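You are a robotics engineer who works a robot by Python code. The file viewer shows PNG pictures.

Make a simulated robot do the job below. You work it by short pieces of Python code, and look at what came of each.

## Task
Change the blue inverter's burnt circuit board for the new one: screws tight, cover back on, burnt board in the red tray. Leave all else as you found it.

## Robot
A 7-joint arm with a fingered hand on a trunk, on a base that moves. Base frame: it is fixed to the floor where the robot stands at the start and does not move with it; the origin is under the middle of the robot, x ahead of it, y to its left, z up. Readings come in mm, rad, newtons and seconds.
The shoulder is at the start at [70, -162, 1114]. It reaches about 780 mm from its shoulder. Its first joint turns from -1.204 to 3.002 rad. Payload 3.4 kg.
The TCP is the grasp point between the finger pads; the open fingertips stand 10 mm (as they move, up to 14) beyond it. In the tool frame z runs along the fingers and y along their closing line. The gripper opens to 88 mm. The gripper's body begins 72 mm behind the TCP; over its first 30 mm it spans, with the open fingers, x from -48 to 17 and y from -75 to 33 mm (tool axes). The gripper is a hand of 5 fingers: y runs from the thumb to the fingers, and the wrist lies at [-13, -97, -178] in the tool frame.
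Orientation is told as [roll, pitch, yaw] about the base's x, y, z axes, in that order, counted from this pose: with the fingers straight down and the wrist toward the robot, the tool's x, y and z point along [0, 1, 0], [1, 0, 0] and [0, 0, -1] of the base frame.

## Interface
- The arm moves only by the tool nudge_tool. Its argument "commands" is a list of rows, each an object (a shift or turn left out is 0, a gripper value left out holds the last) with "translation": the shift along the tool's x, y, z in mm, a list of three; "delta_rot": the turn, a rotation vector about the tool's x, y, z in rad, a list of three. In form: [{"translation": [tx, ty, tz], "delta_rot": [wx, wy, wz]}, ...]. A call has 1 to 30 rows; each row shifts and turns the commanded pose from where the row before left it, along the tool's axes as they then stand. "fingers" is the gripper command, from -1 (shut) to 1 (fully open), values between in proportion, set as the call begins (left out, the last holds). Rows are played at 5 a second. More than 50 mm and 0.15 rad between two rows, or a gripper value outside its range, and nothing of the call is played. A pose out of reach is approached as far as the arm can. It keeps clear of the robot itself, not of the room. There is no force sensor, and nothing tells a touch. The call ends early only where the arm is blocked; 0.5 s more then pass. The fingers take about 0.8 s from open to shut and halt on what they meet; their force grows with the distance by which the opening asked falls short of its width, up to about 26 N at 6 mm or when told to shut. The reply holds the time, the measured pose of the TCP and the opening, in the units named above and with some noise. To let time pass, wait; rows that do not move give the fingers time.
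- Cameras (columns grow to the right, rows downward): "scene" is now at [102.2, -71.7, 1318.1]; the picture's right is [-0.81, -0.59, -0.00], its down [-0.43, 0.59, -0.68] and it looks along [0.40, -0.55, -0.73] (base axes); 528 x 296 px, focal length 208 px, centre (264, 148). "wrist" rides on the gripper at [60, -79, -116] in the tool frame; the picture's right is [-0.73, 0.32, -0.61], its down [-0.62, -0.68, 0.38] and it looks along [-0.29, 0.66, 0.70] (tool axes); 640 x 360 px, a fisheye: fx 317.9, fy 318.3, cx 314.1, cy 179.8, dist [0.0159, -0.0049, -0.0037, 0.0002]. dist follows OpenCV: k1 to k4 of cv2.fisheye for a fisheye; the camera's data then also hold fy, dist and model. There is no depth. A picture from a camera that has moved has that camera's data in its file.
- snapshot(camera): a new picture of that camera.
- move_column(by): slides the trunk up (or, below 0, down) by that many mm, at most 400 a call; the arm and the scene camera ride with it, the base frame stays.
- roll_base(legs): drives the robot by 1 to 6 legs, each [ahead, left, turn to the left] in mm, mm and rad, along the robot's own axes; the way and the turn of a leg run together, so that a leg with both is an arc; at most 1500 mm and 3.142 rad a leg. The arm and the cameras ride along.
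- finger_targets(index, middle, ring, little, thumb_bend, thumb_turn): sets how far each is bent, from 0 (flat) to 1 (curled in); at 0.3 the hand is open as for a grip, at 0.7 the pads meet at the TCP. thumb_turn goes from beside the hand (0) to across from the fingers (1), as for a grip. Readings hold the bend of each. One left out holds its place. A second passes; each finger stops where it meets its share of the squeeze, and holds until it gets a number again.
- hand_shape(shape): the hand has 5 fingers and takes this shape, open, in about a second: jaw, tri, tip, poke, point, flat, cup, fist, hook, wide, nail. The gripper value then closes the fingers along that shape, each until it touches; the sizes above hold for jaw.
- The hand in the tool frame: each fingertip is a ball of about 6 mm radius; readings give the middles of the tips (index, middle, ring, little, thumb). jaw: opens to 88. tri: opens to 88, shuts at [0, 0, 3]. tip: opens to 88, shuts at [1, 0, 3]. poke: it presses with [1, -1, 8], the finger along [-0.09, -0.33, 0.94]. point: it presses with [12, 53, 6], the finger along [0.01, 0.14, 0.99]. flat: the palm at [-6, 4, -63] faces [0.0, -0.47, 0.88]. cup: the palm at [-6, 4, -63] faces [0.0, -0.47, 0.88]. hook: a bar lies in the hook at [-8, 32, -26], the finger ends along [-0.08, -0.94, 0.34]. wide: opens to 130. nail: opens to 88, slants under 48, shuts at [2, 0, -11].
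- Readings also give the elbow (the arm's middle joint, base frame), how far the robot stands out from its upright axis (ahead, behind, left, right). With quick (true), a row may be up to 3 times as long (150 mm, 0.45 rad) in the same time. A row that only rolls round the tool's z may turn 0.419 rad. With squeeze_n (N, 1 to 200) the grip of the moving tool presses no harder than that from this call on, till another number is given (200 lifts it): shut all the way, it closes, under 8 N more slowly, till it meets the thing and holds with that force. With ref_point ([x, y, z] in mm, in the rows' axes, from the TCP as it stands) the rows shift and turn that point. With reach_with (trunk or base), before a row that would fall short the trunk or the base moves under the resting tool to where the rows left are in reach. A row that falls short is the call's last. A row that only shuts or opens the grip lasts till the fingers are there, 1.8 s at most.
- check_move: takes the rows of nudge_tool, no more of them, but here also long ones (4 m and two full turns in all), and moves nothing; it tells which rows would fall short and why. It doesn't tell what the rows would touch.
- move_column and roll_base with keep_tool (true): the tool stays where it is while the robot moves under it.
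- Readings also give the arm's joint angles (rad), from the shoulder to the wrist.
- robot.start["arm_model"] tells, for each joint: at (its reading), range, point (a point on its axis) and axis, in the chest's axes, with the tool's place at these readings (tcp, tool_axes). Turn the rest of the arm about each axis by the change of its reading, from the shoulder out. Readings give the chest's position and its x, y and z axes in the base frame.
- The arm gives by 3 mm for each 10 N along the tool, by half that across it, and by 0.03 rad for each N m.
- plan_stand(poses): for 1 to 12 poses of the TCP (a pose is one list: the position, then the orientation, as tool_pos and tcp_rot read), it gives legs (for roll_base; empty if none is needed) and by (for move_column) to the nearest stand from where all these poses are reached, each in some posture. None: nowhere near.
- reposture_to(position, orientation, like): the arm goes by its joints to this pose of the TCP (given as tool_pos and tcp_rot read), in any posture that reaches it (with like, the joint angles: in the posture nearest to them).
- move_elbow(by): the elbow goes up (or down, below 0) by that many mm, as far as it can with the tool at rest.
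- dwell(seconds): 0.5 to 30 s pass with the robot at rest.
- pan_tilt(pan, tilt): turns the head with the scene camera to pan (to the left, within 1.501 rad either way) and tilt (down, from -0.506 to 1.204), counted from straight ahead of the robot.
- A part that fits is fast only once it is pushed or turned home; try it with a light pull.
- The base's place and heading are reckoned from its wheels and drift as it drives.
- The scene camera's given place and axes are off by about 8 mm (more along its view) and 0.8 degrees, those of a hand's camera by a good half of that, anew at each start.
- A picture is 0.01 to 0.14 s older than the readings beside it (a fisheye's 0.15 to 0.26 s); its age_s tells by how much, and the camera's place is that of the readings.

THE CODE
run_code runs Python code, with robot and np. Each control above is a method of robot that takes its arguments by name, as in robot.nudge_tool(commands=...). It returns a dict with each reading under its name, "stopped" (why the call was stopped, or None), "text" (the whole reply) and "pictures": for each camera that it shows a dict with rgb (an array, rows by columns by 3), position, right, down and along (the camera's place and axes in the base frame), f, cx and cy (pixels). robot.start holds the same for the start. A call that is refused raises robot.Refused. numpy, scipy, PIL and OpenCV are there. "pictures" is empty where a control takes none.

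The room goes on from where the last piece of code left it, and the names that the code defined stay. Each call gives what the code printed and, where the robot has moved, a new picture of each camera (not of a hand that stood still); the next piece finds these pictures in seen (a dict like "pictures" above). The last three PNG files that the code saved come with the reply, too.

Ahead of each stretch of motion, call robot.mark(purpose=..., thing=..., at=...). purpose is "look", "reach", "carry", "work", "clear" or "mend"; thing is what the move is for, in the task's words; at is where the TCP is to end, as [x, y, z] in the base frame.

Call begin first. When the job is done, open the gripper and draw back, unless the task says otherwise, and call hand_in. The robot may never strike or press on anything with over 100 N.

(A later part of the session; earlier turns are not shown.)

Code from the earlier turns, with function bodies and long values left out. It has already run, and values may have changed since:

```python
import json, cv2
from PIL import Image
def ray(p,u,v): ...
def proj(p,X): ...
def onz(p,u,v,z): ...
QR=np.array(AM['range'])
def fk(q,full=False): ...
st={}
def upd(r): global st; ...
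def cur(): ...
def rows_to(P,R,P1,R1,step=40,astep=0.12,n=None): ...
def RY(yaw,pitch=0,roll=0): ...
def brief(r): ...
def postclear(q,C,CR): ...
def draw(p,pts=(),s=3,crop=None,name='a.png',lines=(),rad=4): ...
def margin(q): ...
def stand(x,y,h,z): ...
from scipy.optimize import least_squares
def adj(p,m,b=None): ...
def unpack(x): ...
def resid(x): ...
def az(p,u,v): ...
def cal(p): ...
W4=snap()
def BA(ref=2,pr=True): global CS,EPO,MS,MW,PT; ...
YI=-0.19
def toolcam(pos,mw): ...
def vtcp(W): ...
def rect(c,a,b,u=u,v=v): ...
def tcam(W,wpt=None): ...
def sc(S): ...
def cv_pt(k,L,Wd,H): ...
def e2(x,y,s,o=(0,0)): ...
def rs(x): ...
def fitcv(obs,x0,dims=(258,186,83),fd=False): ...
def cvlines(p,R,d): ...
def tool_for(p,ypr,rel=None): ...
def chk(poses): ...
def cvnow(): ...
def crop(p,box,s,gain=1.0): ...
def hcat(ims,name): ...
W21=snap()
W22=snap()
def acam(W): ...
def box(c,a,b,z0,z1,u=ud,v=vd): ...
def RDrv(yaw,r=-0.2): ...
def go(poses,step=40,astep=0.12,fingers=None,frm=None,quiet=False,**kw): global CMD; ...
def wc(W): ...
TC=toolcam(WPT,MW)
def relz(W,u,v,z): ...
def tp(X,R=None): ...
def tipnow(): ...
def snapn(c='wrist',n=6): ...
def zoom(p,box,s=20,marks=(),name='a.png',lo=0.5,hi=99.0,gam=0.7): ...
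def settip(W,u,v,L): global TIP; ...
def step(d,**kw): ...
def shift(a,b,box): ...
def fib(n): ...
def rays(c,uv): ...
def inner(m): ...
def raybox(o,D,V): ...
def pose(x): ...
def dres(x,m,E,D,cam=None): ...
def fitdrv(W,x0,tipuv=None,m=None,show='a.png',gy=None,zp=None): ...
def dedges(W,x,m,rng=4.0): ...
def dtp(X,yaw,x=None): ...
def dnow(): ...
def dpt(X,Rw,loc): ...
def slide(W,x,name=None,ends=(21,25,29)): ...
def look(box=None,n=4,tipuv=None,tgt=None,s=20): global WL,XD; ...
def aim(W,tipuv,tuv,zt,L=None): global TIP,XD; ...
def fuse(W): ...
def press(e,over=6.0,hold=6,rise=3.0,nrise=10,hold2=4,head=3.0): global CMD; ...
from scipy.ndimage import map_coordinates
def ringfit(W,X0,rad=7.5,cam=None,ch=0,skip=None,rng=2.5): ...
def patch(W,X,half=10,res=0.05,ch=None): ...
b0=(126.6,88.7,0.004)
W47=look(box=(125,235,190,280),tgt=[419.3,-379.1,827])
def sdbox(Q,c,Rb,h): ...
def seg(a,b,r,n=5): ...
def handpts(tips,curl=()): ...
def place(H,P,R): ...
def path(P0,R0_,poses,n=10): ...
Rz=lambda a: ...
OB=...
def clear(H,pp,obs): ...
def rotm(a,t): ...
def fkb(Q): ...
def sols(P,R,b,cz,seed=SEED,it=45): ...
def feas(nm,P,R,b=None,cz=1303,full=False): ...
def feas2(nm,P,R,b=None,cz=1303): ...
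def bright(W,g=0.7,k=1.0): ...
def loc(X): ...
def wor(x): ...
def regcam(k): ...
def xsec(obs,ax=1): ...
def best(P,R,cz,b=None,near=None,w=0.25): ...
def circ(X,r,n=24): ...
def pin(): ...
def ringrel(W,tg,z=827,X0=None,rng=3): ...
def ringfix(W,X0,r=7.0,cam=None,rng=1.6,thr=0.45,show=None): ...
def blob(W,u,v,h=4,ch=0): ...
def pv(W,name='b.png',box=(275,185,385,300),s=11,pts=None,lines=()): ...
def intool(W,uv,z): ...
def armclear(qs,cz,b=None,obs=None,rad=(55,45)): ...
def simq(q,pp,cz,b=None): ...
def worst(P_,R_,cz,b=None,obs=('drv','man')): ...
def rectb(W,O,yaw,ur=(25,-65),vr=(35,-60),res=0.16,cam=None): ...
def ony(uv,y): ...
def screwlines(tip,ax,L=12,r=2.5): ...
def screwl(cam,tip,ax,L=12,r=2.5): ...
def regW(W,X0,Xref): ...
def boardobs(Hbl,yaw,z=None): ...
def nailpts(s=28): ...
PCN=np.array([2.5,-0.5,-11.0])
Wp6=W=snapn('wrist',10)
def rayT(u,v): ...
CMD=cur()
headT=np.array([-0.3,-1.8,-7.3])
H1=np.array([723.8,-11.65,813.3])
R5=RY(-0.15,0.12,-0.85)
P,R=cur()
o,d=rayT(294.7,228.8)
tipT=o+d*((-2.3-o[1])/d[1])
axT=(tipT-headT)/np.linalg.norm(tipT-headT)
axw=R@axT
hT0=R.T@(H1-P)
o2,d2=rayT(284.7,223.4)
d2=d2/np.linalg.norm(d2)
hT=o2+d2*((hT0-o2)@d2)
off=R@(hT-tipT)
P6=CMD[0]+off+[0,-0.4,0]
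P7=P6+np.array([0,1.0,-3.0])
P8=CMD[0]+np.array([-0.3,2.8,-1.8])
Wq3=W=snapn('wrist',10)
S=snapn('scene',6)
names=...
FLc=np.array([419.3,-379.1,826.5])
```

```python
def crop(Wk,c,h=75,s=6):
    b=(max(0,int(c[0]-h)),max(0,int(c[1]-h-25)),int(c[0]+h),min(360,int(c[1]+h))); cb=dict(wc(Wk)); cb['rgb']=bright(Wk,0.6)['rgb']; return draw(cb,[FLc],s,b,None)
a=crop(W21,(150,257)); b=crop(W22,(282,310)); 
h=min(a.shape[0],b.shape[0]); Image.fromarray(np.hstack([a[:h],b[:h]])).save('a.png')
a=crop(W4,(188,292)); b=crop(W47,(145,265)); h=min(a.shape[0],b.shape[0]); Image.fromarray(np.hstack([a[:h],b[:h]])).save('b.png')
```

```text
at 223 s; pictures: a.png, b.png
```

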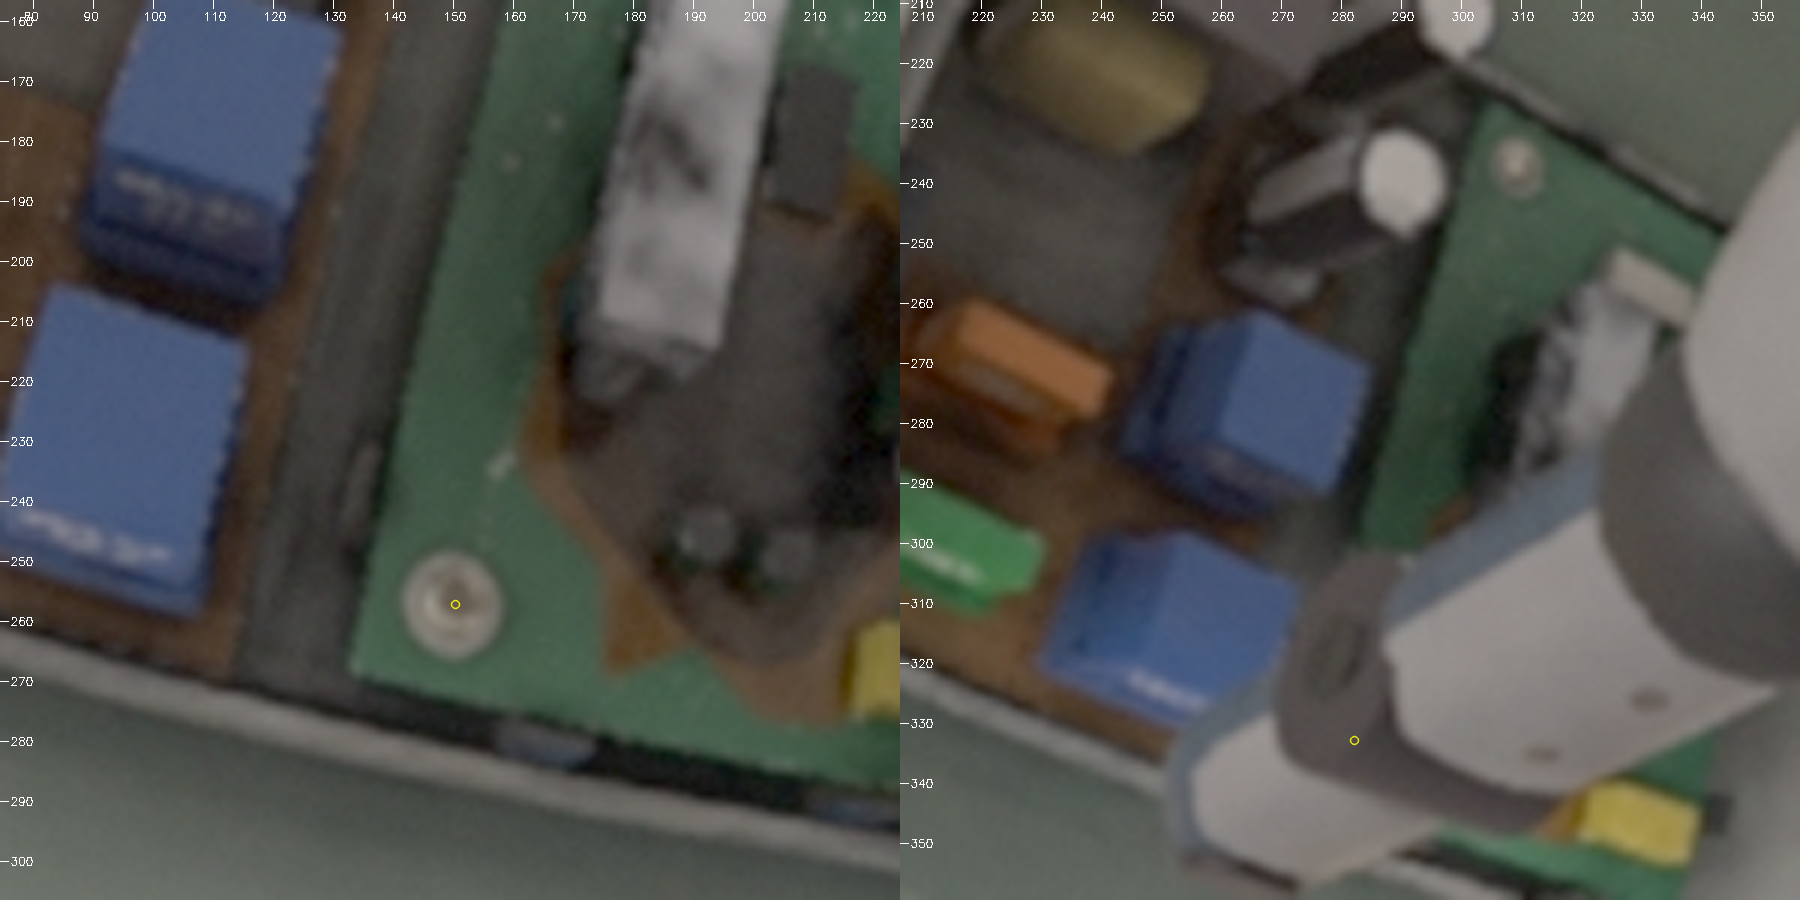

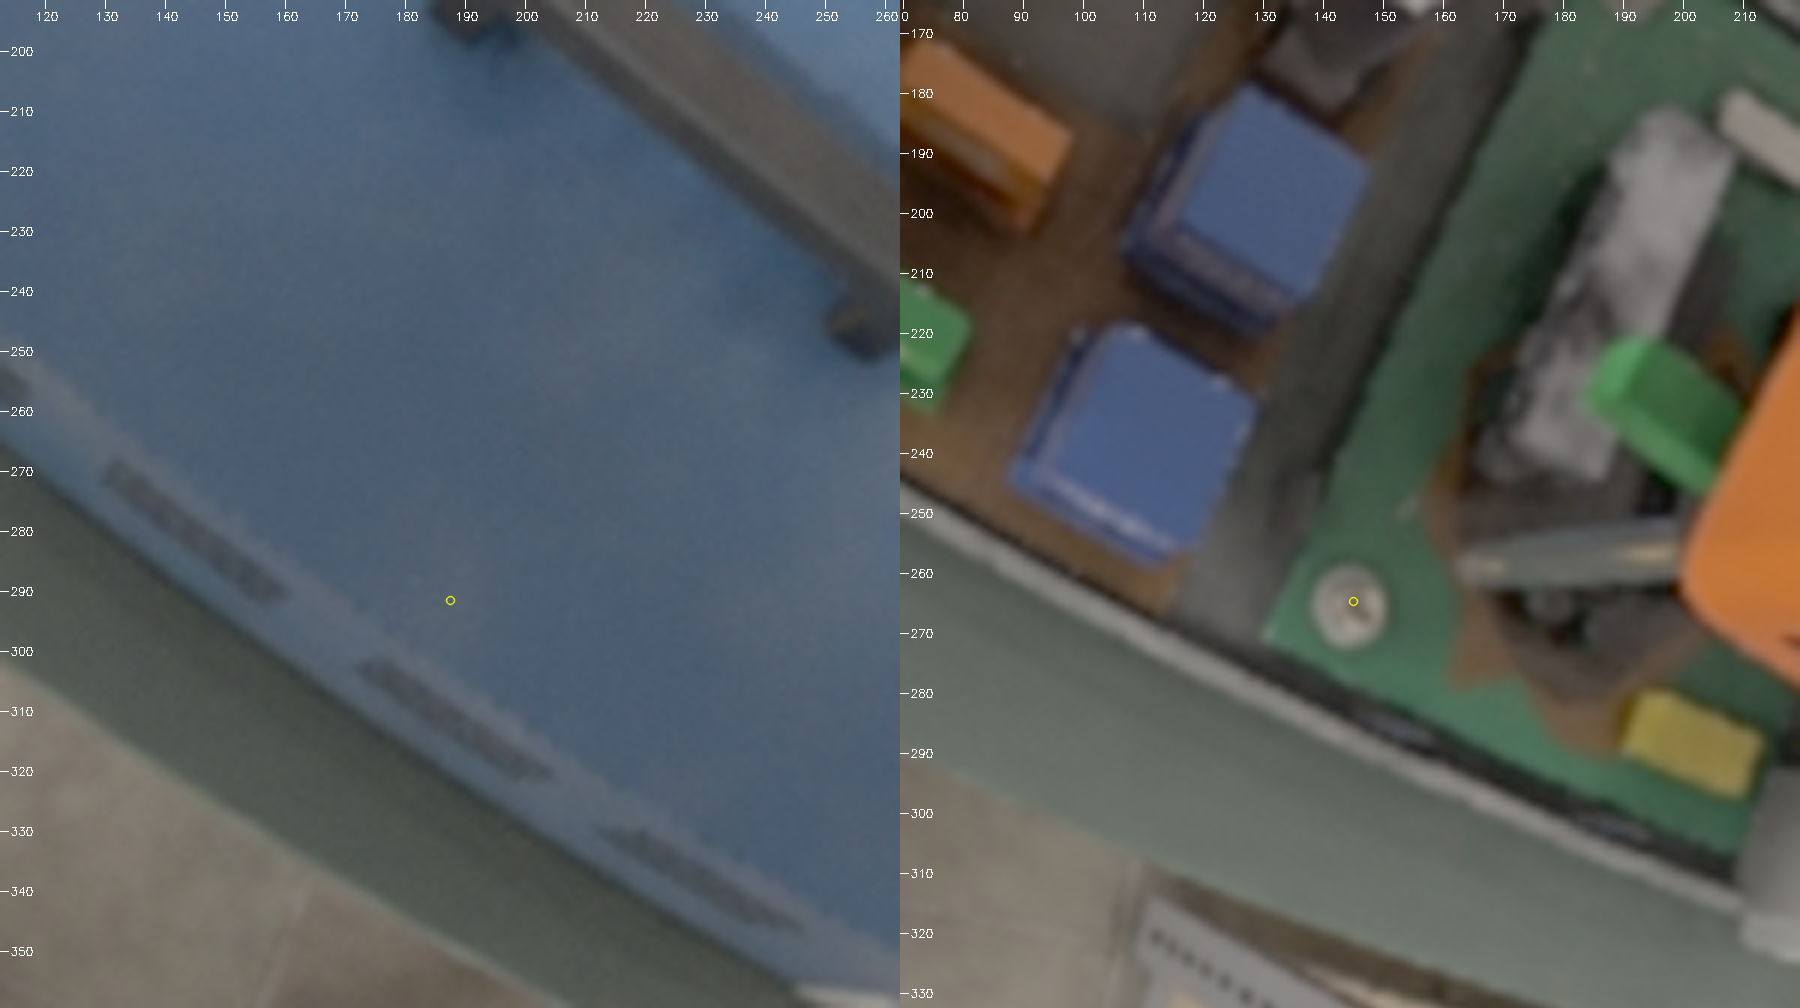

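```python
def tri2(obs):
    A=np.zeros((3,3)); b=np.zeros(3)
    for Wk,uv in obs:
        o,d=ray(wc(Wk),*uv); d=d/np.linalg.norm(d); M=np.eye(3)-np.outer(d,d); A+=M; b+=M@o
    return np.linalg.solve(A,b)
Ri=Rz(YI)
for nm,obs in (('r1 far right',[(W21,(116,214)),(W22,(272.5,307)),(W47,(129,232))]),('r1 far left',[(W21,(83,204)),(W22,(253,298)),(W47,(107,218.5))]),('r2 far right',[(W21,(131.5,162)),(W22,(285,270.5)),(W47,(147.5,192))]),('r2 near right',[(W21,(124,190)),(W22,(279,291)),(W47,(138,214))])):
    Q=tri2(obs); print(nm,Q.round(1),(Ri.T@(Q-FLc)).round(1))
```

```text
r1 far right [ 443.7 -346.9  852.9] [17.9 36.2 26.4]
r1 far left [ 448.2 -321.3  854.4] [17.5 62.2 27.9]
r2 far right [ 487.6 -355.1  855. ] [62.5 36.4 28.5]
r2 near right [ 463.  -351.4  854.5] [37.7 35.5 28. ]
at 223 s; pictures: none, as the robot has not moved
```

```python
BLc=FLc+Ri@[136,0,0]
CO=boardobs(BLc,YI); f=lambda u,v,h:FLc+Ri@[u,v,h]
CO['rel1']=(f(5,49,5),Ri,np.array([13,13,23.])); CO['rel2']=(f(50,49,5),Ri,np.array([13,13,23.])); CO['lpl']=OB['lpl']; CO['rpl']=(f(68,-106,25),Ri,np.array([96,5,50.]))
Hh=nailpts(28)
for yaw in (-0.6,-0.4,-0.19,0.0,0.2,0.4):
  for roll in (-0.3,-0.45):
    R=RY(yaw,0,roll); P=FLc+[0,0,6]-R@PCN
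    d={k:round(float((sdbox(place(Hh,P,R),*o_)-Hh[:,3]).min()),1) for k,o_ in CO.items() if k in('Lfin','Ltr','rel1','rel2','cap','lpl')}
    out=[]
    for cz in (1179,1300):
        q,Wj,m=best(P,R,cz); 
        if q is not None:
            C,CR=stand(*b0,cz); out.append((cz,q.round(2).tolist(),round(m,2),round(postclear(q,C,CR))))
    print(yaw,roll,d); [print('     ',o_) for o_ in out]
```

```text
-0.6 -0.3 {'Lfin': -7.2, 'Ltr': 7.0, 'cap': 5.3, 'rel1': 15.6, 'rel2': 26.0, 'lpl': 23.8}
      (1179, [-0.6, 1.86, -0.47, 2.11, 0.2, -0.96, 2.03], np.float64(0.4), 147)
      (1300, [0.79, 1.35, -1.93, 1.75, 0.05, -0.95, 1.98], np.float64(0.47), 151)
-0.6 -0.45 {'Lfin': -4.5, 'Ltr': 5.4, 'cap': 7.4, 'rel1': 11.8, 'rel2': 19.4, 'lpl': 5.7}
      (1179, [-0.81, 1.85, -0.23, 2.12, 0.3, -1.15, 1.89], np.float64(0.27), 147)
      (1300, [-0.23, 0.16, 0.59, 1.74, -0.21, -1.01, 0.03], np.float64(0.4), 193)
-0.4 -0.3 {'Lfin': -3.4, 'Ltr': 7.1, 'cap': 9.5, 'rel1': 22.1, 'rel2': 20.2, 'lpl': 43.4}
      (1179, [-0.53, 1.88, -0.61, 2.1, -0.0, -0.84, 2.03], np.float64(0.41), 148)
      (1300, [-0.29, 1.31, -0.67, 1.74, -0.06, -0.8, 1.58], np.float64(0.62), 171)
-0.4 -0.45 {'Lfin': -3.9, 'Ltr': 6.8, 'cap': 12.5, 'rel1': 16.2, 'rel2': 14.2, 'lpl': 30.3}
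      (1179, [-0.77, 1.92, -0.39, 2.13, 0.08, -1.03, 1.96], np.float64(0.38), 152)
      (1300, [-0.3, 0.2, 0.6, 1.75, -0.02, -0.91, -0.16], np.float64(0.5), 193)
-0.19 -0.3 {'Lfin': -5.5, 'Ltr': 5.0, 'cap': 10.5, 'rel1': 17.3, 'rel2': 13.4, 'lpl': 66.3}
      (1179, [-0.7, 2.01, -0.62, 2.07, -0.35, -0.76, 2.3], np.float64(0.44), 160)
      (1300, [0.46, 1.42, -1.63, 1.71, -0.32, -0.67, 1.88], np.float64(0.74), 152)
-0.19 -0.45 {'Lfin': -5.5, 'Ltr': 5.2, 'cap': 14.5, 'rel1': 11.9, 'rel2': 8.5, 'lpl': 56.8}
      (1179, [-0.69, 1.93, -0.54, 2.12, -0.16, -0.92, 1.97], np.float64(0.39), 152)
      (1300, [-0.43, 0.36, 0.49, 1.74, 0.18, -0.79, -0.21], np.float64(0.62), 194)
0.0 -0.3 {'Lfin': -8.5, 'Ltr': 4.7, 'cap': 10.9, 'rel1': 11.8, 'rel2': 7.5, 'lpl': 88.2}
      (1179, [-0.61, 1.98, -0.71, 2.03, -0.6, -0.66, 2.32], np.float64(0.49), 155)
      (1300, [0.41, 1.44, -1.6, 1.66, -0.55, -0.54, 1.94], np.float64(0.85), 152)
0.0 -0.45 {'Lfin': -7.9, 'Ltr': 6.0, 'cap': 14.9, 'rel1': 6.7, 'rel2': 3.3, 'lpl': 80.5}
      (1179, [-0.73, 1.99, -0.61, 2.09, -0.43, -0.85, 2.11], np.float64(0.42), 158)
      (1300, [0.51, 1.41, -1.71, 1.71, -0.45, -0.74, 1.78], np.float64(0.67), 152)
0.2 -0.3 {'Lfin': -10.0, 'Ltr': 5.4, 'cap': 12.0, 'rel1': 5.7, 'rel2': 4.2, 'lpl': 110.1}
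      (1179, [-0.56, 1.97, -0.78, 1.96, -0.91, -0.58, 2.43], np.float64(0.55), 153)
      (1300, [0.36, 1.45, -1.55, 1.6, -0.89, -0.41, 2.11], np.float64(0.89), 147)
0.2 -0.45 {'Lfin': -6.8, 'Ltr': 8.4, 'cap': 16.0, 'rel1': 0.9, 'rel2': 2.2, 'lpl': 103.8}
      (1179, [-0.64, 1.97, -0.72, 2.04, -0.7, -0.75, 2.15], np.float64(0.47), 154)
      (1300, [0.44, 1.43, -1.67, 1.66, -0.72, -0.61, 1.86], np.float64(0.81), 152)
0.4 -0.3 {'Lfin': -5.4, 'Ltr': 6.2, 'cap': 14.1, 'rel1': -0.9, 'rel2': 6.1, 'lpl': 105.9}
      (1179, [1.08, 1.83, -1.95, 1.89, 0.19, -0.06, 0.79], np.float64(0.62), 134)
      (1300, [-0.44, 1.39, -0.61, 1.52, -1.48, -0.18, 2.4], np.float64(0.6), 136)
0.4 -0.45 {'Lfin': -1.2, 'Ltr': 10.3, 'cap': 17.8, 'rel1': -5.1, 'rel2': 6.9, 'lpl': 102.4}
      (1179, [-0.57, 1.95, -0.8, 1.97, -1.01, -0.66, 2.25], np.float64(0.54), 152)
      (1300, [0.39, 1.44, -1.63, 1.6, -1.07, -0.49, 2.05], np.float64(0.92), 149)
at 223 s; pictures: none, as the robot has not moved
```

```python
Wk=Wp6
def onx(u,v,x):
    o,d=rayT(u,v); return o+d*((x-o[0])/d[0])
Hh=nailpts(26.4)
im=draw(dict(TC,rgb=bright(Wk,0.5)['rgb']),Hh[:,:3],5,(270,95,490,345),'a.png',rad=2)
for yaw,roll in ((-0.4,-0.3),(-0.19,-0.3),(-0.3,-0.15)):
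    R=RY(yaw,0,roll); P=FLc+[0,0,6]-R@PCN; dd=sdbox(place(Hh,P,R),*CO['Lfin'])-Hh[:,3]; k=np.argsort(dd)[:6]; print(yaw,roll,[(Hh[i].round().tolist(),round(dd[i],1)) for i in k])
```

```text
-0.4 -0.3 [([-8.0, 30.0, -22.0, 9.0], np.float64(-3.4)), ([-8.0, 28.0, -31.0, 9.0], np.float64(-2.0)), ([-8.0, 30.0, -22.0, 7.0], np.float64(-1.4)), ([-22.0, 30.0, -26.0, 9.0], np.float64(-0.7)), ([-8.0, 26.0, -40.0, 9.0], np.float64(-0.3)), ([5.0, 28.0, -28.0, 8.0], np.float64(-0.3))]
-0.19 -0.3 [([-8.0, 30.0, -22.0, 9.0], np.float64(-5.5)), ([-22.0, 30.0, -26.0, 9.0], np.float64(-5.5)), ([-8.0, 30.0, -22.0, 7.0], np.float64(-3.5)), ([-22.0, 30.0, -26.0, 7.0], np.float64(-3.5)), ([-8.0, 28.0, -31.0, 9.0], np.float64(-3.4)), ([-22.0, 28.0, -35.0, 9.0], np.float64(-3.3))]
-0.3 -0.15 [([-8.0, 30.0, -22.0, 9.0], np.float64(-4.4)), ([-22.0, 30.0, -26.0, 9.0], np.float64(-2.5)), ([-8.0, 28.0, -31.0, 9.0], np.float64(-2.5)), ([-8.0, 30.0, -22.0, 7.0], np.float64(-2.4)), ([-22.0, 28.0, -35.0, 9.0], np.float64(-1.0)), ([-22.0, 30.0, -26.0, 7.0], np.float64(-0.5))]
at 223 s; pictures: a.png
```

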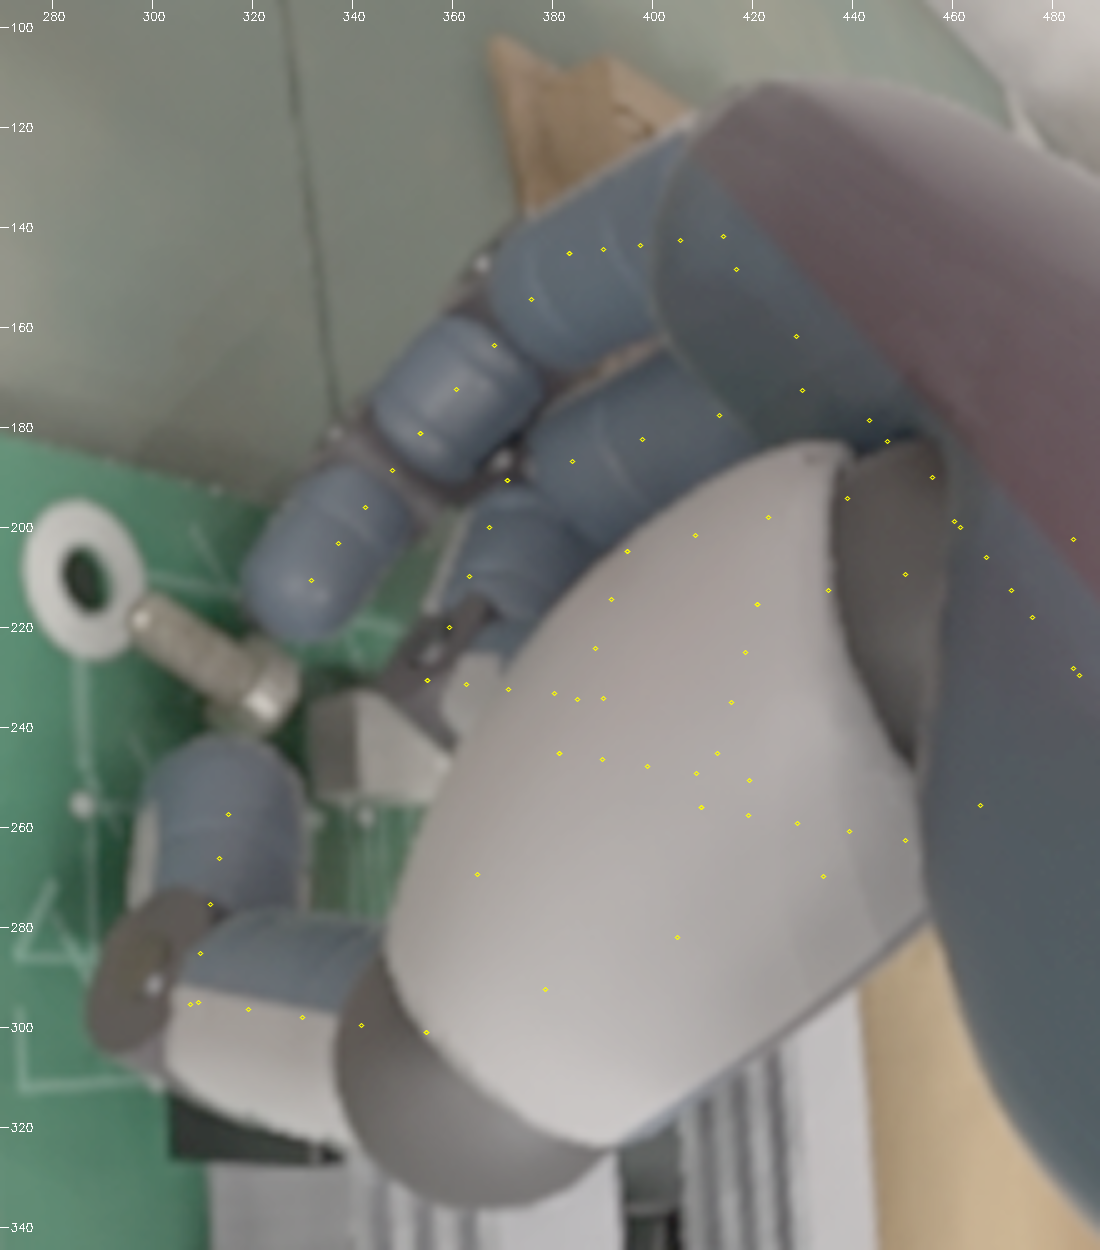

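```python
def nailpts(s=26):
    h=s/2; H=seg((2.5,h-0.4,-10.3),(4,h+12,-23),6.2)+seg((4,h+12,-23),(6,h/2+26,-36),7.5)+seg((6,h/2+26,-36),(8,22,-62),9)
    H+=seg((2,-h-0.4,-11.2),(2,-h-19,-17),6.8)+seg((2,-h-19,-17),(0,-h/2-28,-42),8.5)+seg((0,-h/2-28,-42),(0,-30,-80),13)
    for xx,dz in ((-8,0),(-22,-6),(-34,-12)): H+=seg((xx,22,-58+dz),(xx,29,-22+dz),8)+seg((xx,29,-22+dz),(xx,6,-19+dz),7)+seg((xx,6,-19+dz),(xx,-4,-42+dz),7)
    for xx in (-36,-15,6): H+=seg((xx,20,-62),(xx,-65,-108),12,8)
    H+=[(60,-79,-116,14),(64,-88,-126,14),(-13,-97,-178,45),(-13,-80,-140,35)]
    return np.array(H)
CO['cap']=(f(17,-38,6),Ri,np.array([4,10,6.]))
Hh=nailpts(26)
print('      ',[f'{r_:6.2f}' for r_ in (-0.1,-0.2,-0.3,-0.4,-0.5,-0.6)])
for yaw in np.arange(-1.5,0.85,0.1):
    row=[]
    for roll in (-0.1,-0.2,-0.3,-0.4,-0.5,-0.6):
        R=RY(yaw,0,roll); P=FLc+[0,0,6]-R@PCN; HP=place(Hh,P,R)
        d={k:float((sdbox(HP,*o_)-Hh[:,3]).min()) for k,o_ in CO.items()}; k=min(d,key=d.get); row.append(f'{d[k]:5.1f}{k[:4]:5s}')
    print(f'{yaw:5.1f}',' '.join(row))
for rho in (0,0.15,0.25,0.35,0.5): print(rho,proj(TC,np.array([2.3,-1,-9.8])+13.8*np.array([np.sin(rho),0,np.cos(rho)])))
```

```text
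[' -0.10', ' -0.20', ' -0.30', ' -0.40', ' -0.50', ' -0.60']
 -1.5  -4.2rel1   -4.7rel1   -5.2rel1   -6.2rel1   -7.2rel1   -8.0rel1 
 -1.4  -2.5rel1   -3.8rel1   -4.9rel1   -5.9rel1   -7.1rel1   -8.3Lfin 
 -1.3  -0.6rel1   -2.6rel1   -4.2rel1   -5.4rel1   -6.8rel1   -8.7Lfin 
 -1.2  -0.0cap    -0.6rel1   -2.9rel1   -5.0rel1   -6.9Lfin   -9.0Lfin 
 -1.1  -1.6cap    -1.9Lfin   -4.0Lfin   -6.2Lfin   -8.3Lfin  -10.3Lfin 
 -1.0  -2.1Lfin   -3.8Lfin   -5.5Lfin   -7.5Lfin   -9.4Lfin  -11.2Lfin 
 -0.9  -3.9Lfin   -5.5Lfin   -7.0Lfin   -8.5Lfin   -9.8Lfin  -11.3lpl  
 -0.8  -5.5Lfin   -6.9Lfin   -8.2Lfin   -9.5Lfin  -10.6Lfin  -11.5lpl  
 -0.7  -6.7Lfin   -7.9Lfin   -9.0Lfin   -8.8Lfin   -7.0Lfin  -10.3lpl  
 -0.6  -7.6Lfin   -8.6Lfin   -7.3Lfin   -5.3Lfin   -3.3Lfin   -5.4lpl  
 -0.5  -8.0Lfin   -6.1Lfin   -3.8Lfin   -1.7Lfin   -0.9Lfin   -1.3Lfin 
 -0.4  -5.0Lfin   -2.7Lfin   -1.4Lfin   -1.7Lfin   -2.0Lfin   -2.3Lfin 
 -0.3  -2.3Lfin   -2.4Lfin   -2.6Lfin   -2.7Lfin   -2.9Lfin   -3.1Lfin 
 -0.2  -3.4Lfin   -3.4Lfin   -3.4Lfin   -3.4Lfin   -3.4Lfin   -3.4Lfin 
 -0.1  -5.4Lfin   -5.2Lfin   -5.0Lfin   -4.8Lfin   -4.6Lfin   -4.3Lfin 
  0.0  -7.3Lfin   -6.9Lfin   -6.4Lfin   -6.0Lfin   -5.5Lfin   -5.0Lfin 
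  0.1  -8.8Lfin   -8.2Lfin   -7.5Lfin   -6.8Lfin   -6.0Lfin   -3.8Lfin 
  0.2 -10.0Lfin   -9.1Lfin   -8.3Lfin   -6.4Lfin   -3.8Lfin   -3.4rel1 
  0.3 -10.0Lfin   -7.3Lfin   -5.3Lfin   -3.2Lfin   -2.5rel1   -5.4rel1 
  0.4 -10.0Lfin   -6.7Lfin   -3.7Lfin   -1.8rel1   -3.8rel1   -6.7rel1 
  0.5 -10.0Lfin   -6.9Lfin   -3.6Lfin   -4.0rel1   -5.6rel1   -7.2rel1 
  0.6  -9.9Lfin   -7.2Lfin   -4.0Lfin   -5.6rel1   -7.0rel1   -8.4rel1 
  0.7  -9.5Lfin   -7.2Lfin   -5.3rel1   -6.8rel1   -8.1rel1   -9.3rel1 
  0.8  -8.4Lfin   -6.2Lfin   -6.3rel1   -7.7rel1   -8.9rel1   -9.9rel1 
0 [302.85 242.7 ]
0.15 [299.831 240.191]
0.25 [298.044 238.438]
0.35 [296.457 236.639]
0.5 [294.488 233.884]
at 223 s; pictures: none, as the robot has not moved
```

```python
RF=RY(-0.45,0,-0.4); PF=FLc+[0,0,6.3]-RF@np.array([2.3,-0.5,-10.7]); print(PF)
Pc,Rc=CMD; start=(Pc+[0,0,120],Rc)
poses=[((600,-25,950),RY(-0.2,0.04,-0.55)),((465,-110,960),RY(-0.3,0,-0.4)),((425,-250,965),RY(-0.4,0,-0.35)),((417,-350,930),RY(-0.45,0,-0.35)),(PF+[-2,0,45],RF)]
pp=path(*start,poses,8); clear(nailpts(28),pp,dict(OB,rel1=CO['rel1']))
qs,me=simq(np.array(st['joint angles']),pp,1299); print(me,[q.round(2).tolist() for q in qs[7::8]],armclear(qs,1299))
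C,CR=stand(*b0,1299); print(min(postclear(q,C,CR) for q in qs),[(C+CR@fk(q,True)[2][3]).round().tolist() for q in qs[7::8]])
```

```text
[ 417.016 -384.977  823.84 ]
   drv 13.2 at step 13 pt [-34.  29. -34.   8.]
   slide 60.6 at step 12 pt [  2.  14. -10.   6.]
   blk 91.0 at step 13 pt [  2.  14. -10.   6.]
   man 71.8 at step 10 pt [-34.  29. -34.   8.]
   lpl 52.4 at step 39 pt [  60.  -79. -116.   14.]
   rel1 34.5 at step 39 pt [  2. -14. -11.   7.]
29.464968980825198 [[1.67, 0.16, -2.42, 1.77, 1.01, -1.41, 1.86], [1.75, 0.57, -2.53, 2.3, 0.75, -1.41, 2.15], [1.68, 1.44, -2.53, 2.44, 0.22, -1.41, 1.69], [1.68, 1.65, -2.54, 2.18, 0.15, -1.12, 1.54], [1.43, 1.42, -2.56, 1.92, 0.02, -1.01, 1.87]] {'drv': 120, 'slide': 214, 'blk': 208, 'man': 198, 'lpl': 117}
142.85057777949217 [[505.0, -101.0, 1307.0], [466.0, -224.0, 1325.0], [256.0, -375.0, 1283.0], [193.0, -381.0, 1276.0], [256.0, -374.0, 1267.0]]
at 223 s; pictures: none, as the robot has not moved
```

```python
robot.mark(purpose='clear',thing='screw in the new board',at=[726,-19,934])
r=upd(robot.move_column(by=120)); brief(r); CMD=cur()
poses=[((600,-10,950),RY(-0.1,0.03,-0.45)),((455,-100,955),RY(-0.1,0,-0.15)),((430,-250,955),RY(-0.25,0,-0.15)),((417,-350,925),RY(-0.4,0,-0.3)),(PF+[-2,0,45],RF)]
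pp=path(*CMD,poses,8); clear(nailpts(28),pp,dict(OB,rel1=CO['rel1']))
qs,me=simq(np.array(st['joint angles']),pp,1299); print(me,[q.round(2).tolist() for q in qs[7::8]],armclear(qs,1299))
print(min(postclear(q,C,CR) for q in qs))
chk(poses+[(PF,RF)])
```

```text
stop None t 225.4 pos [725.9, -18.7, 933.3] rot [-0.857, 0.118, -0.148] w 16.4 q [1.318, -0.072, -2.161, 0.745, 0.911, -1.415, 0.974] elb [488.5, -24.5, 1204.6]
   drv 20.8 at step 13 pt [-34.  29. -34.   8.]
   slide 67.6 at step 12 pt [ -8.  29. -22.   8.]
   blk 91.4 at step 13 pt [  2.  14. -10.   6.]
   man 80.9 at step 10 pt [-34.  29. -34.   8.]
   lpl 52.4 at step 39 pt [  60.  -79. -116.   14.]
   rel1 34.5 at step 39 pt [  2. -14. -11.   7.]
21.473438576335088 [[1.62, 0.26, -2.33, 1.85, 0.84, -1.41, 1.83], [1.61, 0.8, -2.57, 2.44, 0.23, -1.41, 2.14], [1.72, 1.63, -2.55, 2.41, 0.13, -1.08, 1.54], [1.7, 1.7, -2.56, 2.16, 0.12, -1.01, 1.5], [1.43, 1.42, -2.56, 1.92, 0.02, -1.01, 1.87]] {'drv': 138, 'slide': 218, 'blk': 208, 'man': 195, 'lpl': 117}
142.95978381683005
would fall short: row 5, 6, 7 (row 5: joint 3, 6 at its end (1 is at the shoulder); short by 8.0 mm and 0.017 rad; another posture of the arm reaches the last pose; with reach_with the robot looks for a place from which the rows are in reach)
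fingertips at the last pose, as now bent (base frame): [[431.0, -385.0, 832.0], [416.0, -374.0, 864.0], [410.0, -382.0, 876.0], [406.0, -388.0, 884.0], [406.0, -372.0, 833.0]]
at 225 s; pictures: scene, wrist
```

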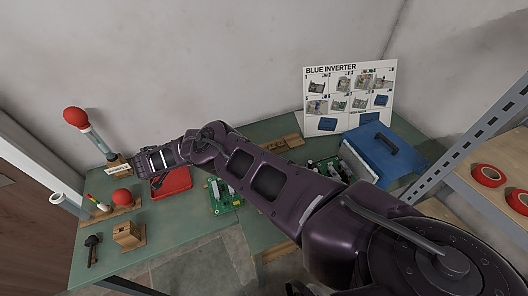

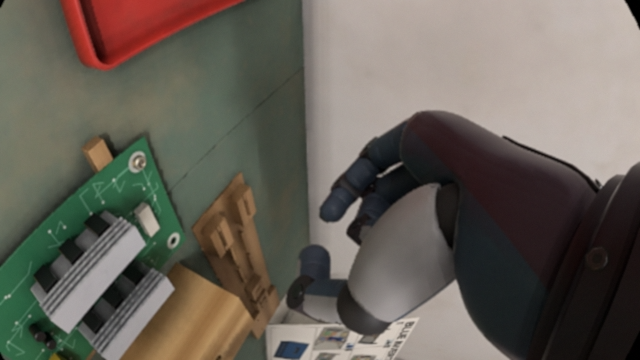

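```python
Wr1=snapn('wrist',6)
for poses in ([((600,-10,950),RY(-0.05,0.03,-0.35)),((455,-100,955),RY(0.1,0,0.15)),((430,-250,955),RY(-0.15,0,0.0)),((417,-350,925),RY(-0.4,0,-0.3)),(PF+[-2,0,45],RF)],):
    pp=path(*CMD,poses,8); clear(nailpts(28),pp,dict(OB,rel1=CO['rel1']))
    qs,me=simq(np.array(st['joint angles']),pp,1299); print(me,[q.round(2).tolist() for q in qs[7::8]],armclear(qs,1299))
    print(min(postclear(q,C,CR) for q in qs))
    chk(poses+[(PF,RF)])
```

```text
drv 13.9 at step 13 pt [-34.  29. -34.   8.]
   slide 64.1 at step 12 pt [-22.  29. -28.   8.]
   blk 92.1 at step 13 pt [  2.  14. -10.   6.]
   man 76.0 at step 10 pt [-34.  29. -34.   8.]
   lpl 52.4 at step 39 pt [  60.  -79. -116.   14.]
   rel1 34.5 at step 39 pt [  2. -14. -11.   7.]
0.011844577567178244 [[1.56, 0.39, -2.22, 1.91, 0.71, -1.4, 1.77], [1.57, 1.26, -2.47, 2.45, 0.01, -0.9, 1.83], [1.69, 1.79, -2.45, 2.34, 0.24, -0.76, 1.33], [1.71, 1.7, -2.56, 2.16, 0.13, -1.01, 1.5], [1.43, 1.42, -2.56, 1.92, 0.02, -1.01, 1.87]] {'drv': 119, 'slide': 208, 'blk': 208, 'man': 190, 'lpl': 117}
142.9278850842005
every row is in reach
fingertips at the last pose, as now bent (base frame): [[431.0, -385.0, 832.0], [416.0, -374.0, 864.0], [410.0, -382.0, 875.0], [406.0, -388.0, 884.0], [406.0, -372.0, 833.0]]
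at 225 s; pictures: scene, wrist
```

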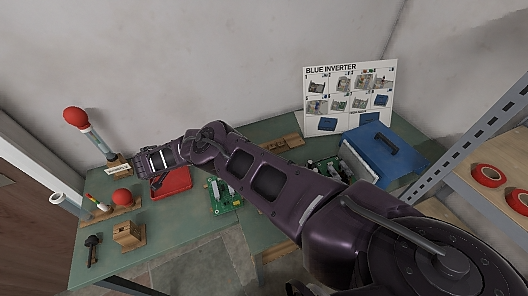

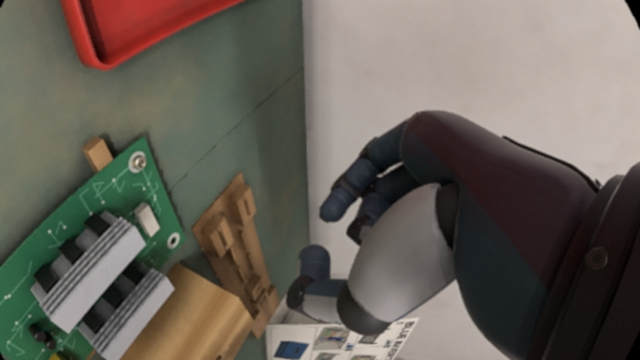

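```python
poses=[((595,0,940),RY(-0.05,0.03,-0.3)),((455,-75,930),RY(0.1,0,0.15)),((432,-200,950),RY(-0.05,0,0.05)),((425,-270,950),RY(-0.2,0,-0.05)),((417,-350,920),RY(-0.4,0,-0.3)),(PF+[-3,0,42],RF)]
pp=path(*CMD,poses,8); clear(nailpts(28),pp,dict(OB,rel1=CO['rel1']))
P_,R_=cur(); rows=[]
for w in poses: rows+=rows_to(P_,R_,w[0],w[1],40,0.12); P_,R_=np.array(w[0],float),w[1]
t=robot.check_move(commands=rows)['text']; print(len(rows),t)
if t.startswith('every row'):
    robot.mark(purpose='reach',thing='front-left screw',at=PF.round().tolist())
    r=go(poses+[poses[-1]]*3,fingers=14/44-1)
    Wf1=W=snapn('wrist',8); cam=wc(W); cb=dict(cam); cb['rgb']=bright(W,0.55)['rgb']; c=proj(cam,FLc).round().astype(int)
    draw(cb,[FLc],10,(c[0]-50,c[1]-50,c[0]+60,c[1]+50),'b.png',[circ(FLc,7),circ(FLc+[0,0,6.7],4.75)]);
```

```text
drv 29.1 at step 13 pt [-36.  20. -62.  12.]
   slide 55.9 at step 13 pt [-34.  29. -34.   8.]
   blk 78.5 at step 15 pt [ -8.  29. -22.   8.]
   man 89.6 at step 10 pt [-34.  29. -34.   8.]
   lpl 50.7 at step 47 pt [  60.  -79. -116.   14.]
   rel1 33.2 at step 47 pt [  2. -14. -11.   7.]
20 every row is in reach
fingertips at the last pose, as now bent (base frame): [[428.0, -385.0, 875.0], [413.0, -374.0, 906.0], [407.0, -382.0, 918.0], [403.0, -388.0, 927.0], [403.0, -372.0, 876.0]]
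stop None t 230.7 pos [413.6, -381.5, 866.1] rot [-0.396, 0.001, -0.453] w 13.7 q [1.091, 1.463, -2.169, 1.941, 0.035, -1.033, 1.777] elb [240.0, -377.0, 1256.3]
at 231 s; pictures: scene, wrist, b.png
```

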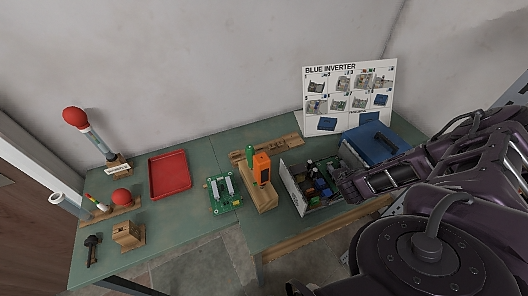

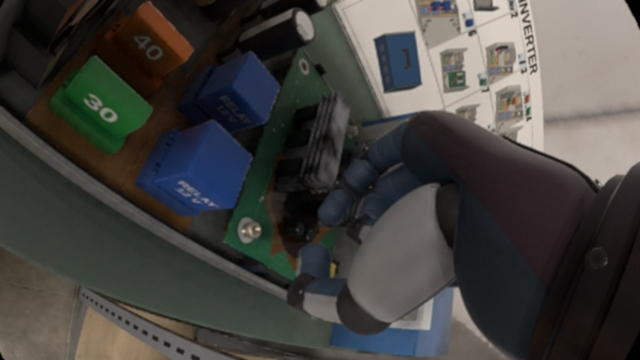

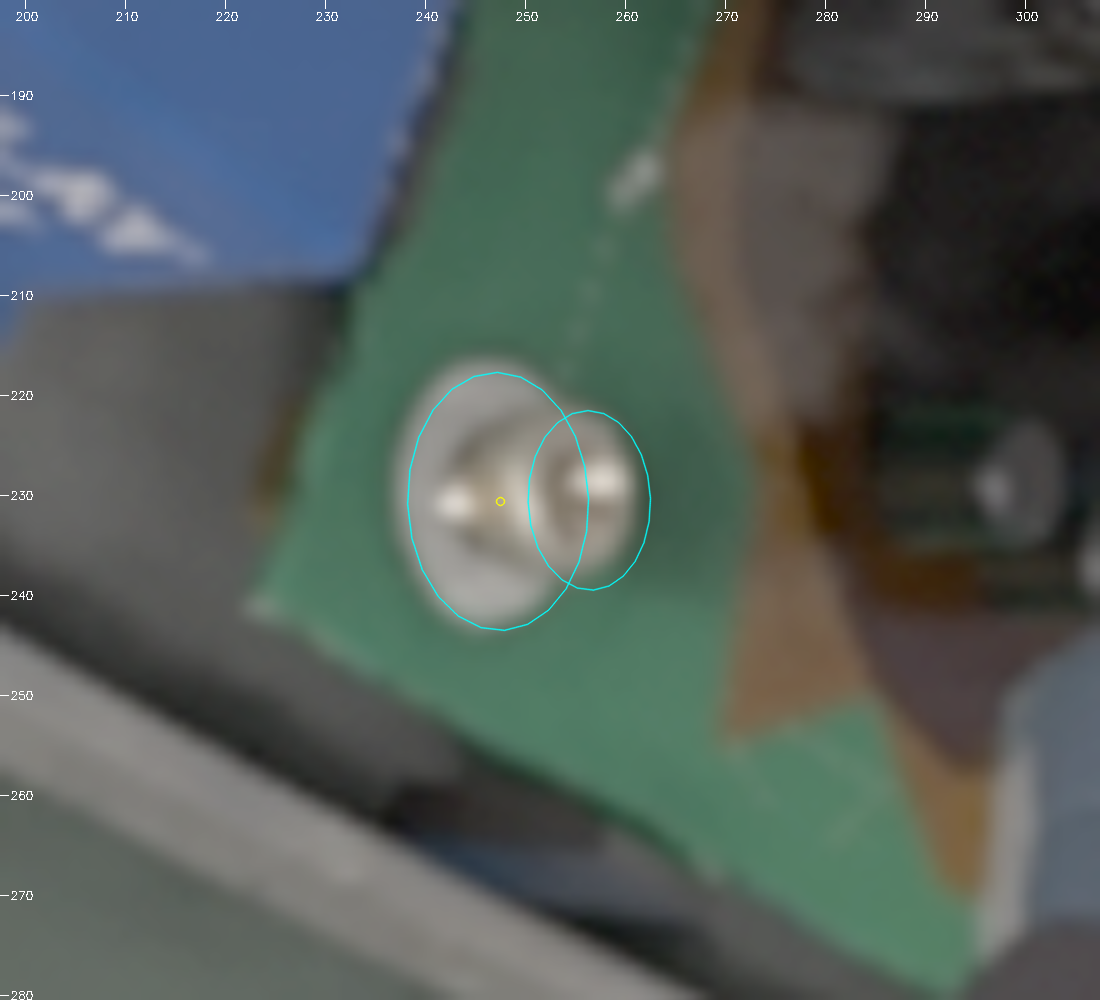

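```python
print(ringfix(W,FLc,7.0), ringfit(W,FLc,7.0))
hd=onz(cam,255,229.7,FLc[2]+6.7); print('head top',hd)
Xf=ringfix(W,FLc,7.0)[0]
Pm,Rm=cur(); corr=CMD[0]-Pm; print('cmd-meas',corr)
PCV=np.array([2.3,0.3,-10.7])
PF=np.r_[(hd[:2]+Xf[:2])/2,FLc[2]+6.3]-RF@PCV; print(PF)
P9=PF+[0,0,7]
r=go([(PF+[-1.5,0,20],RF,15),(P9,RF,8),(P9,RF),(P9,RF),(P9,RF)])
Wf2=W=snapn('wrist',8); cam=wc(W); cb=dict(cam); cb['rgb']=bright(W,0.55)['rgb']; print(st['fingertips'],st['bend'])
P,R=cur(); tips=[P+R@np.array(t) for t in st['fingertips']]
draw(cb,tips+[FLc],12,(270,190,365,275),'b.png',[circ(Xf,7),circ(hd,4.75)]); print(ringfix(W,FLc,7.0), ringfit(W,FLc,7.0))
```

```text
(array([ 419.64 , -378.295,  826.5  ]), array([246.653, 229.671]), 53, np.float64(0.05876665238681422)) (array([ 419.66, -378.32,  826.5 ]), np.float64(7.056596794416133), array([246.69 , 229.646]), np.float64(0.04698734476341038), 39)
head top [ 419.442 -377.84   833.2  ]
cmd-meas [ 0.416 -3.477 -0.26 ]
[ 416.537 -383.597  823.84 ]
stop None t 232.1 pos [415.7, -382.4, 828.9] rot [-0.396, 0.002, -0.452] w 13.8 q [1.002, 1.353, -2.178, 1.817, -0.016, -1.007, 1.904] elb [265.8, -369.0, 1233.3]
[[1.6, 12.8, -10.2], [-7.0, -3.8, -40.4], [-21.4, -6.7, -47.5], [-31.2, -7.6, -52.6], [1.7, -13.3, -11.1]] [0.72, 0.93, 0.95, 0.97, 0.5, 1.0]
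(array([ 418.014, -378.673,  826.5  ]), array([300.964, 233.646]), 40, np.float64(0.07559754826715137)) (array([ 418.186, -378.398,  826.5  ]), np.float64(6.804125826466455), array([300.673, 233.157]), np.float64(0.1133567026014255), 43)
at 232 s; pictures: scene, wrist, b.png
```

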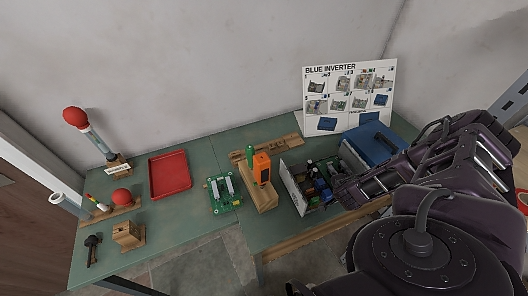

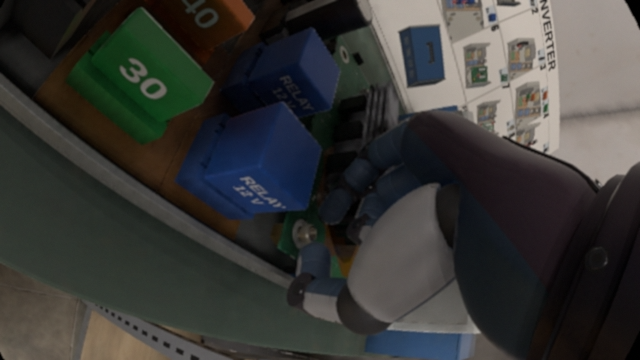

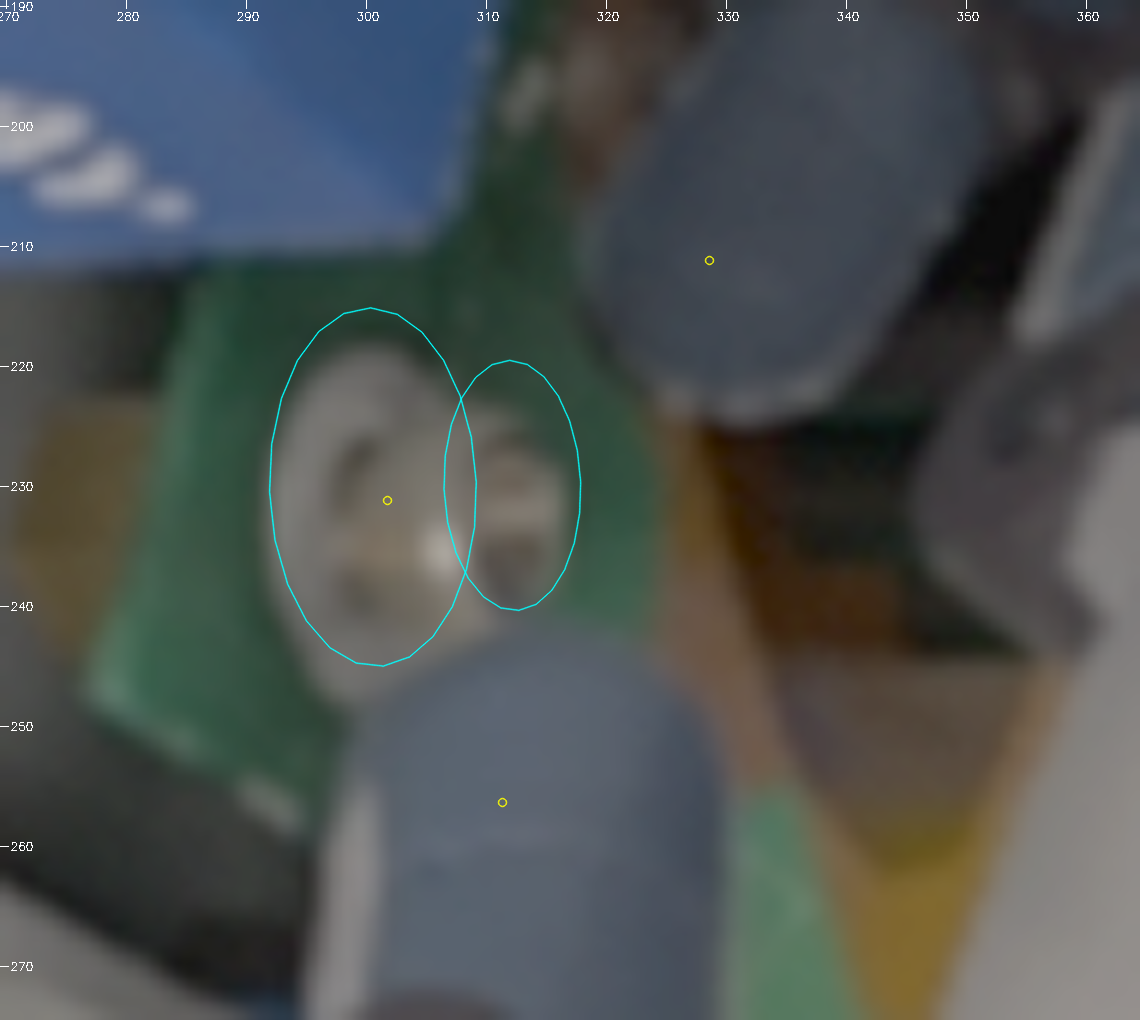

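```python
def relcam(W):
    """the wrist camera placed by the tool reading alone"""
    P,R=W['tcp']; c=dict(TC); c['position']=P+R@TC['position']
    for k in ('right','down','along'): c[k]=R@TC[k]
    c['rgb']=W['rgb']; return c
def ring3(W,X0,r=7.0,rng=1.6):
    cam=relcam(W); im=W.get('f32',W['rgb']).astype(float); X=np.array(X0,float)
    X=ringfix(W,X,r,cam=cam)[0]
    pts=[]
    for t in np.linspace(0,2*np.pi,90,endpoint=False):
        rs=np.linspace(r-rng-1,r+rng+1,45); Q=X+np.outer(rs,[np.cos(t),np.sin(t),0]); uv=proj(cam,Q)
        c=np.array([map_coordinates(im[...,k],[uv[:,1],uv[:,0]],order=1) for k in range(3)]); g=-np.gradient(np.convolve(np.pad(c[0],2,'edge'),np.ones(5)/5,'valid')); i=8+int(np.argmax(g[8:-8])); a,b=c[:,i-8],c[:,i+8]
        if 8<i<36 and b[1]>1.15*b[0] and b[1]>1.05*b[2] and a[0]>1.4*b[0] and a[2]>0.9*a[0]:
            w=g[i-5:i+6].clip(0)**2; rr=(rs[i-5:i+6]*w).sum()/w.sum(); pts.append(X[:2]+rr*np.array([np.cos(t),np.sin(t)]))
    pts=np.array(pts); s=least_squares(lambda x:np.linalg.norm(pts-x[:2],axis=1)-x[2],[X[0],X[1],r],loss='cauchy',f_scale=0.15)
    Xs=np.r_[s.x[:2],X[2]]; X3=cam['position']+(Xs-cam['position'])*r/s.x[2]
    return X,X3,s.x[2],len(pts)
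for Wk in (Wf1,Wf2):
    X,X3,rr,n=ring3(Wk,FLc); P,R=Wk['tcp']; print(X,X3,rr,n,'rel',X-P,X3-P)
cam=relcam(Wf2); P,R=Wf2['tcp']
hd=onz(cam,311.3,233,FLc[2]+6.7); print('head top',hd,'pinch',P+R@PCV, 'tool',R.T@(hd-P))
zoom(Wf2,(285,210,335,255),24,name='a.png',lo=1,hi=99.8,gam=0.7);
```

```text
[ 418.974 -376.675  826.5  ] [ 419.007 -376.754  826.416] 6.995155929762401 65 rel [  5.374   4.825 -39.6  ] [  5.407   4.746 -39.684]
[ 418.179 -376.165  826.5  ] [ 418.619 -377.676  825.312] 6.903375283727099 50 rel [ 2.479  6.235 -2.4  ] [ 2.919  4.724 -3.588]
head top [ 418.065 -374.544  833.2  ] pinch [ 418.716 -376.917  837.884] tool [ 5.816 -1.312 -7.089]
at 232 s; pictures: a.png
```

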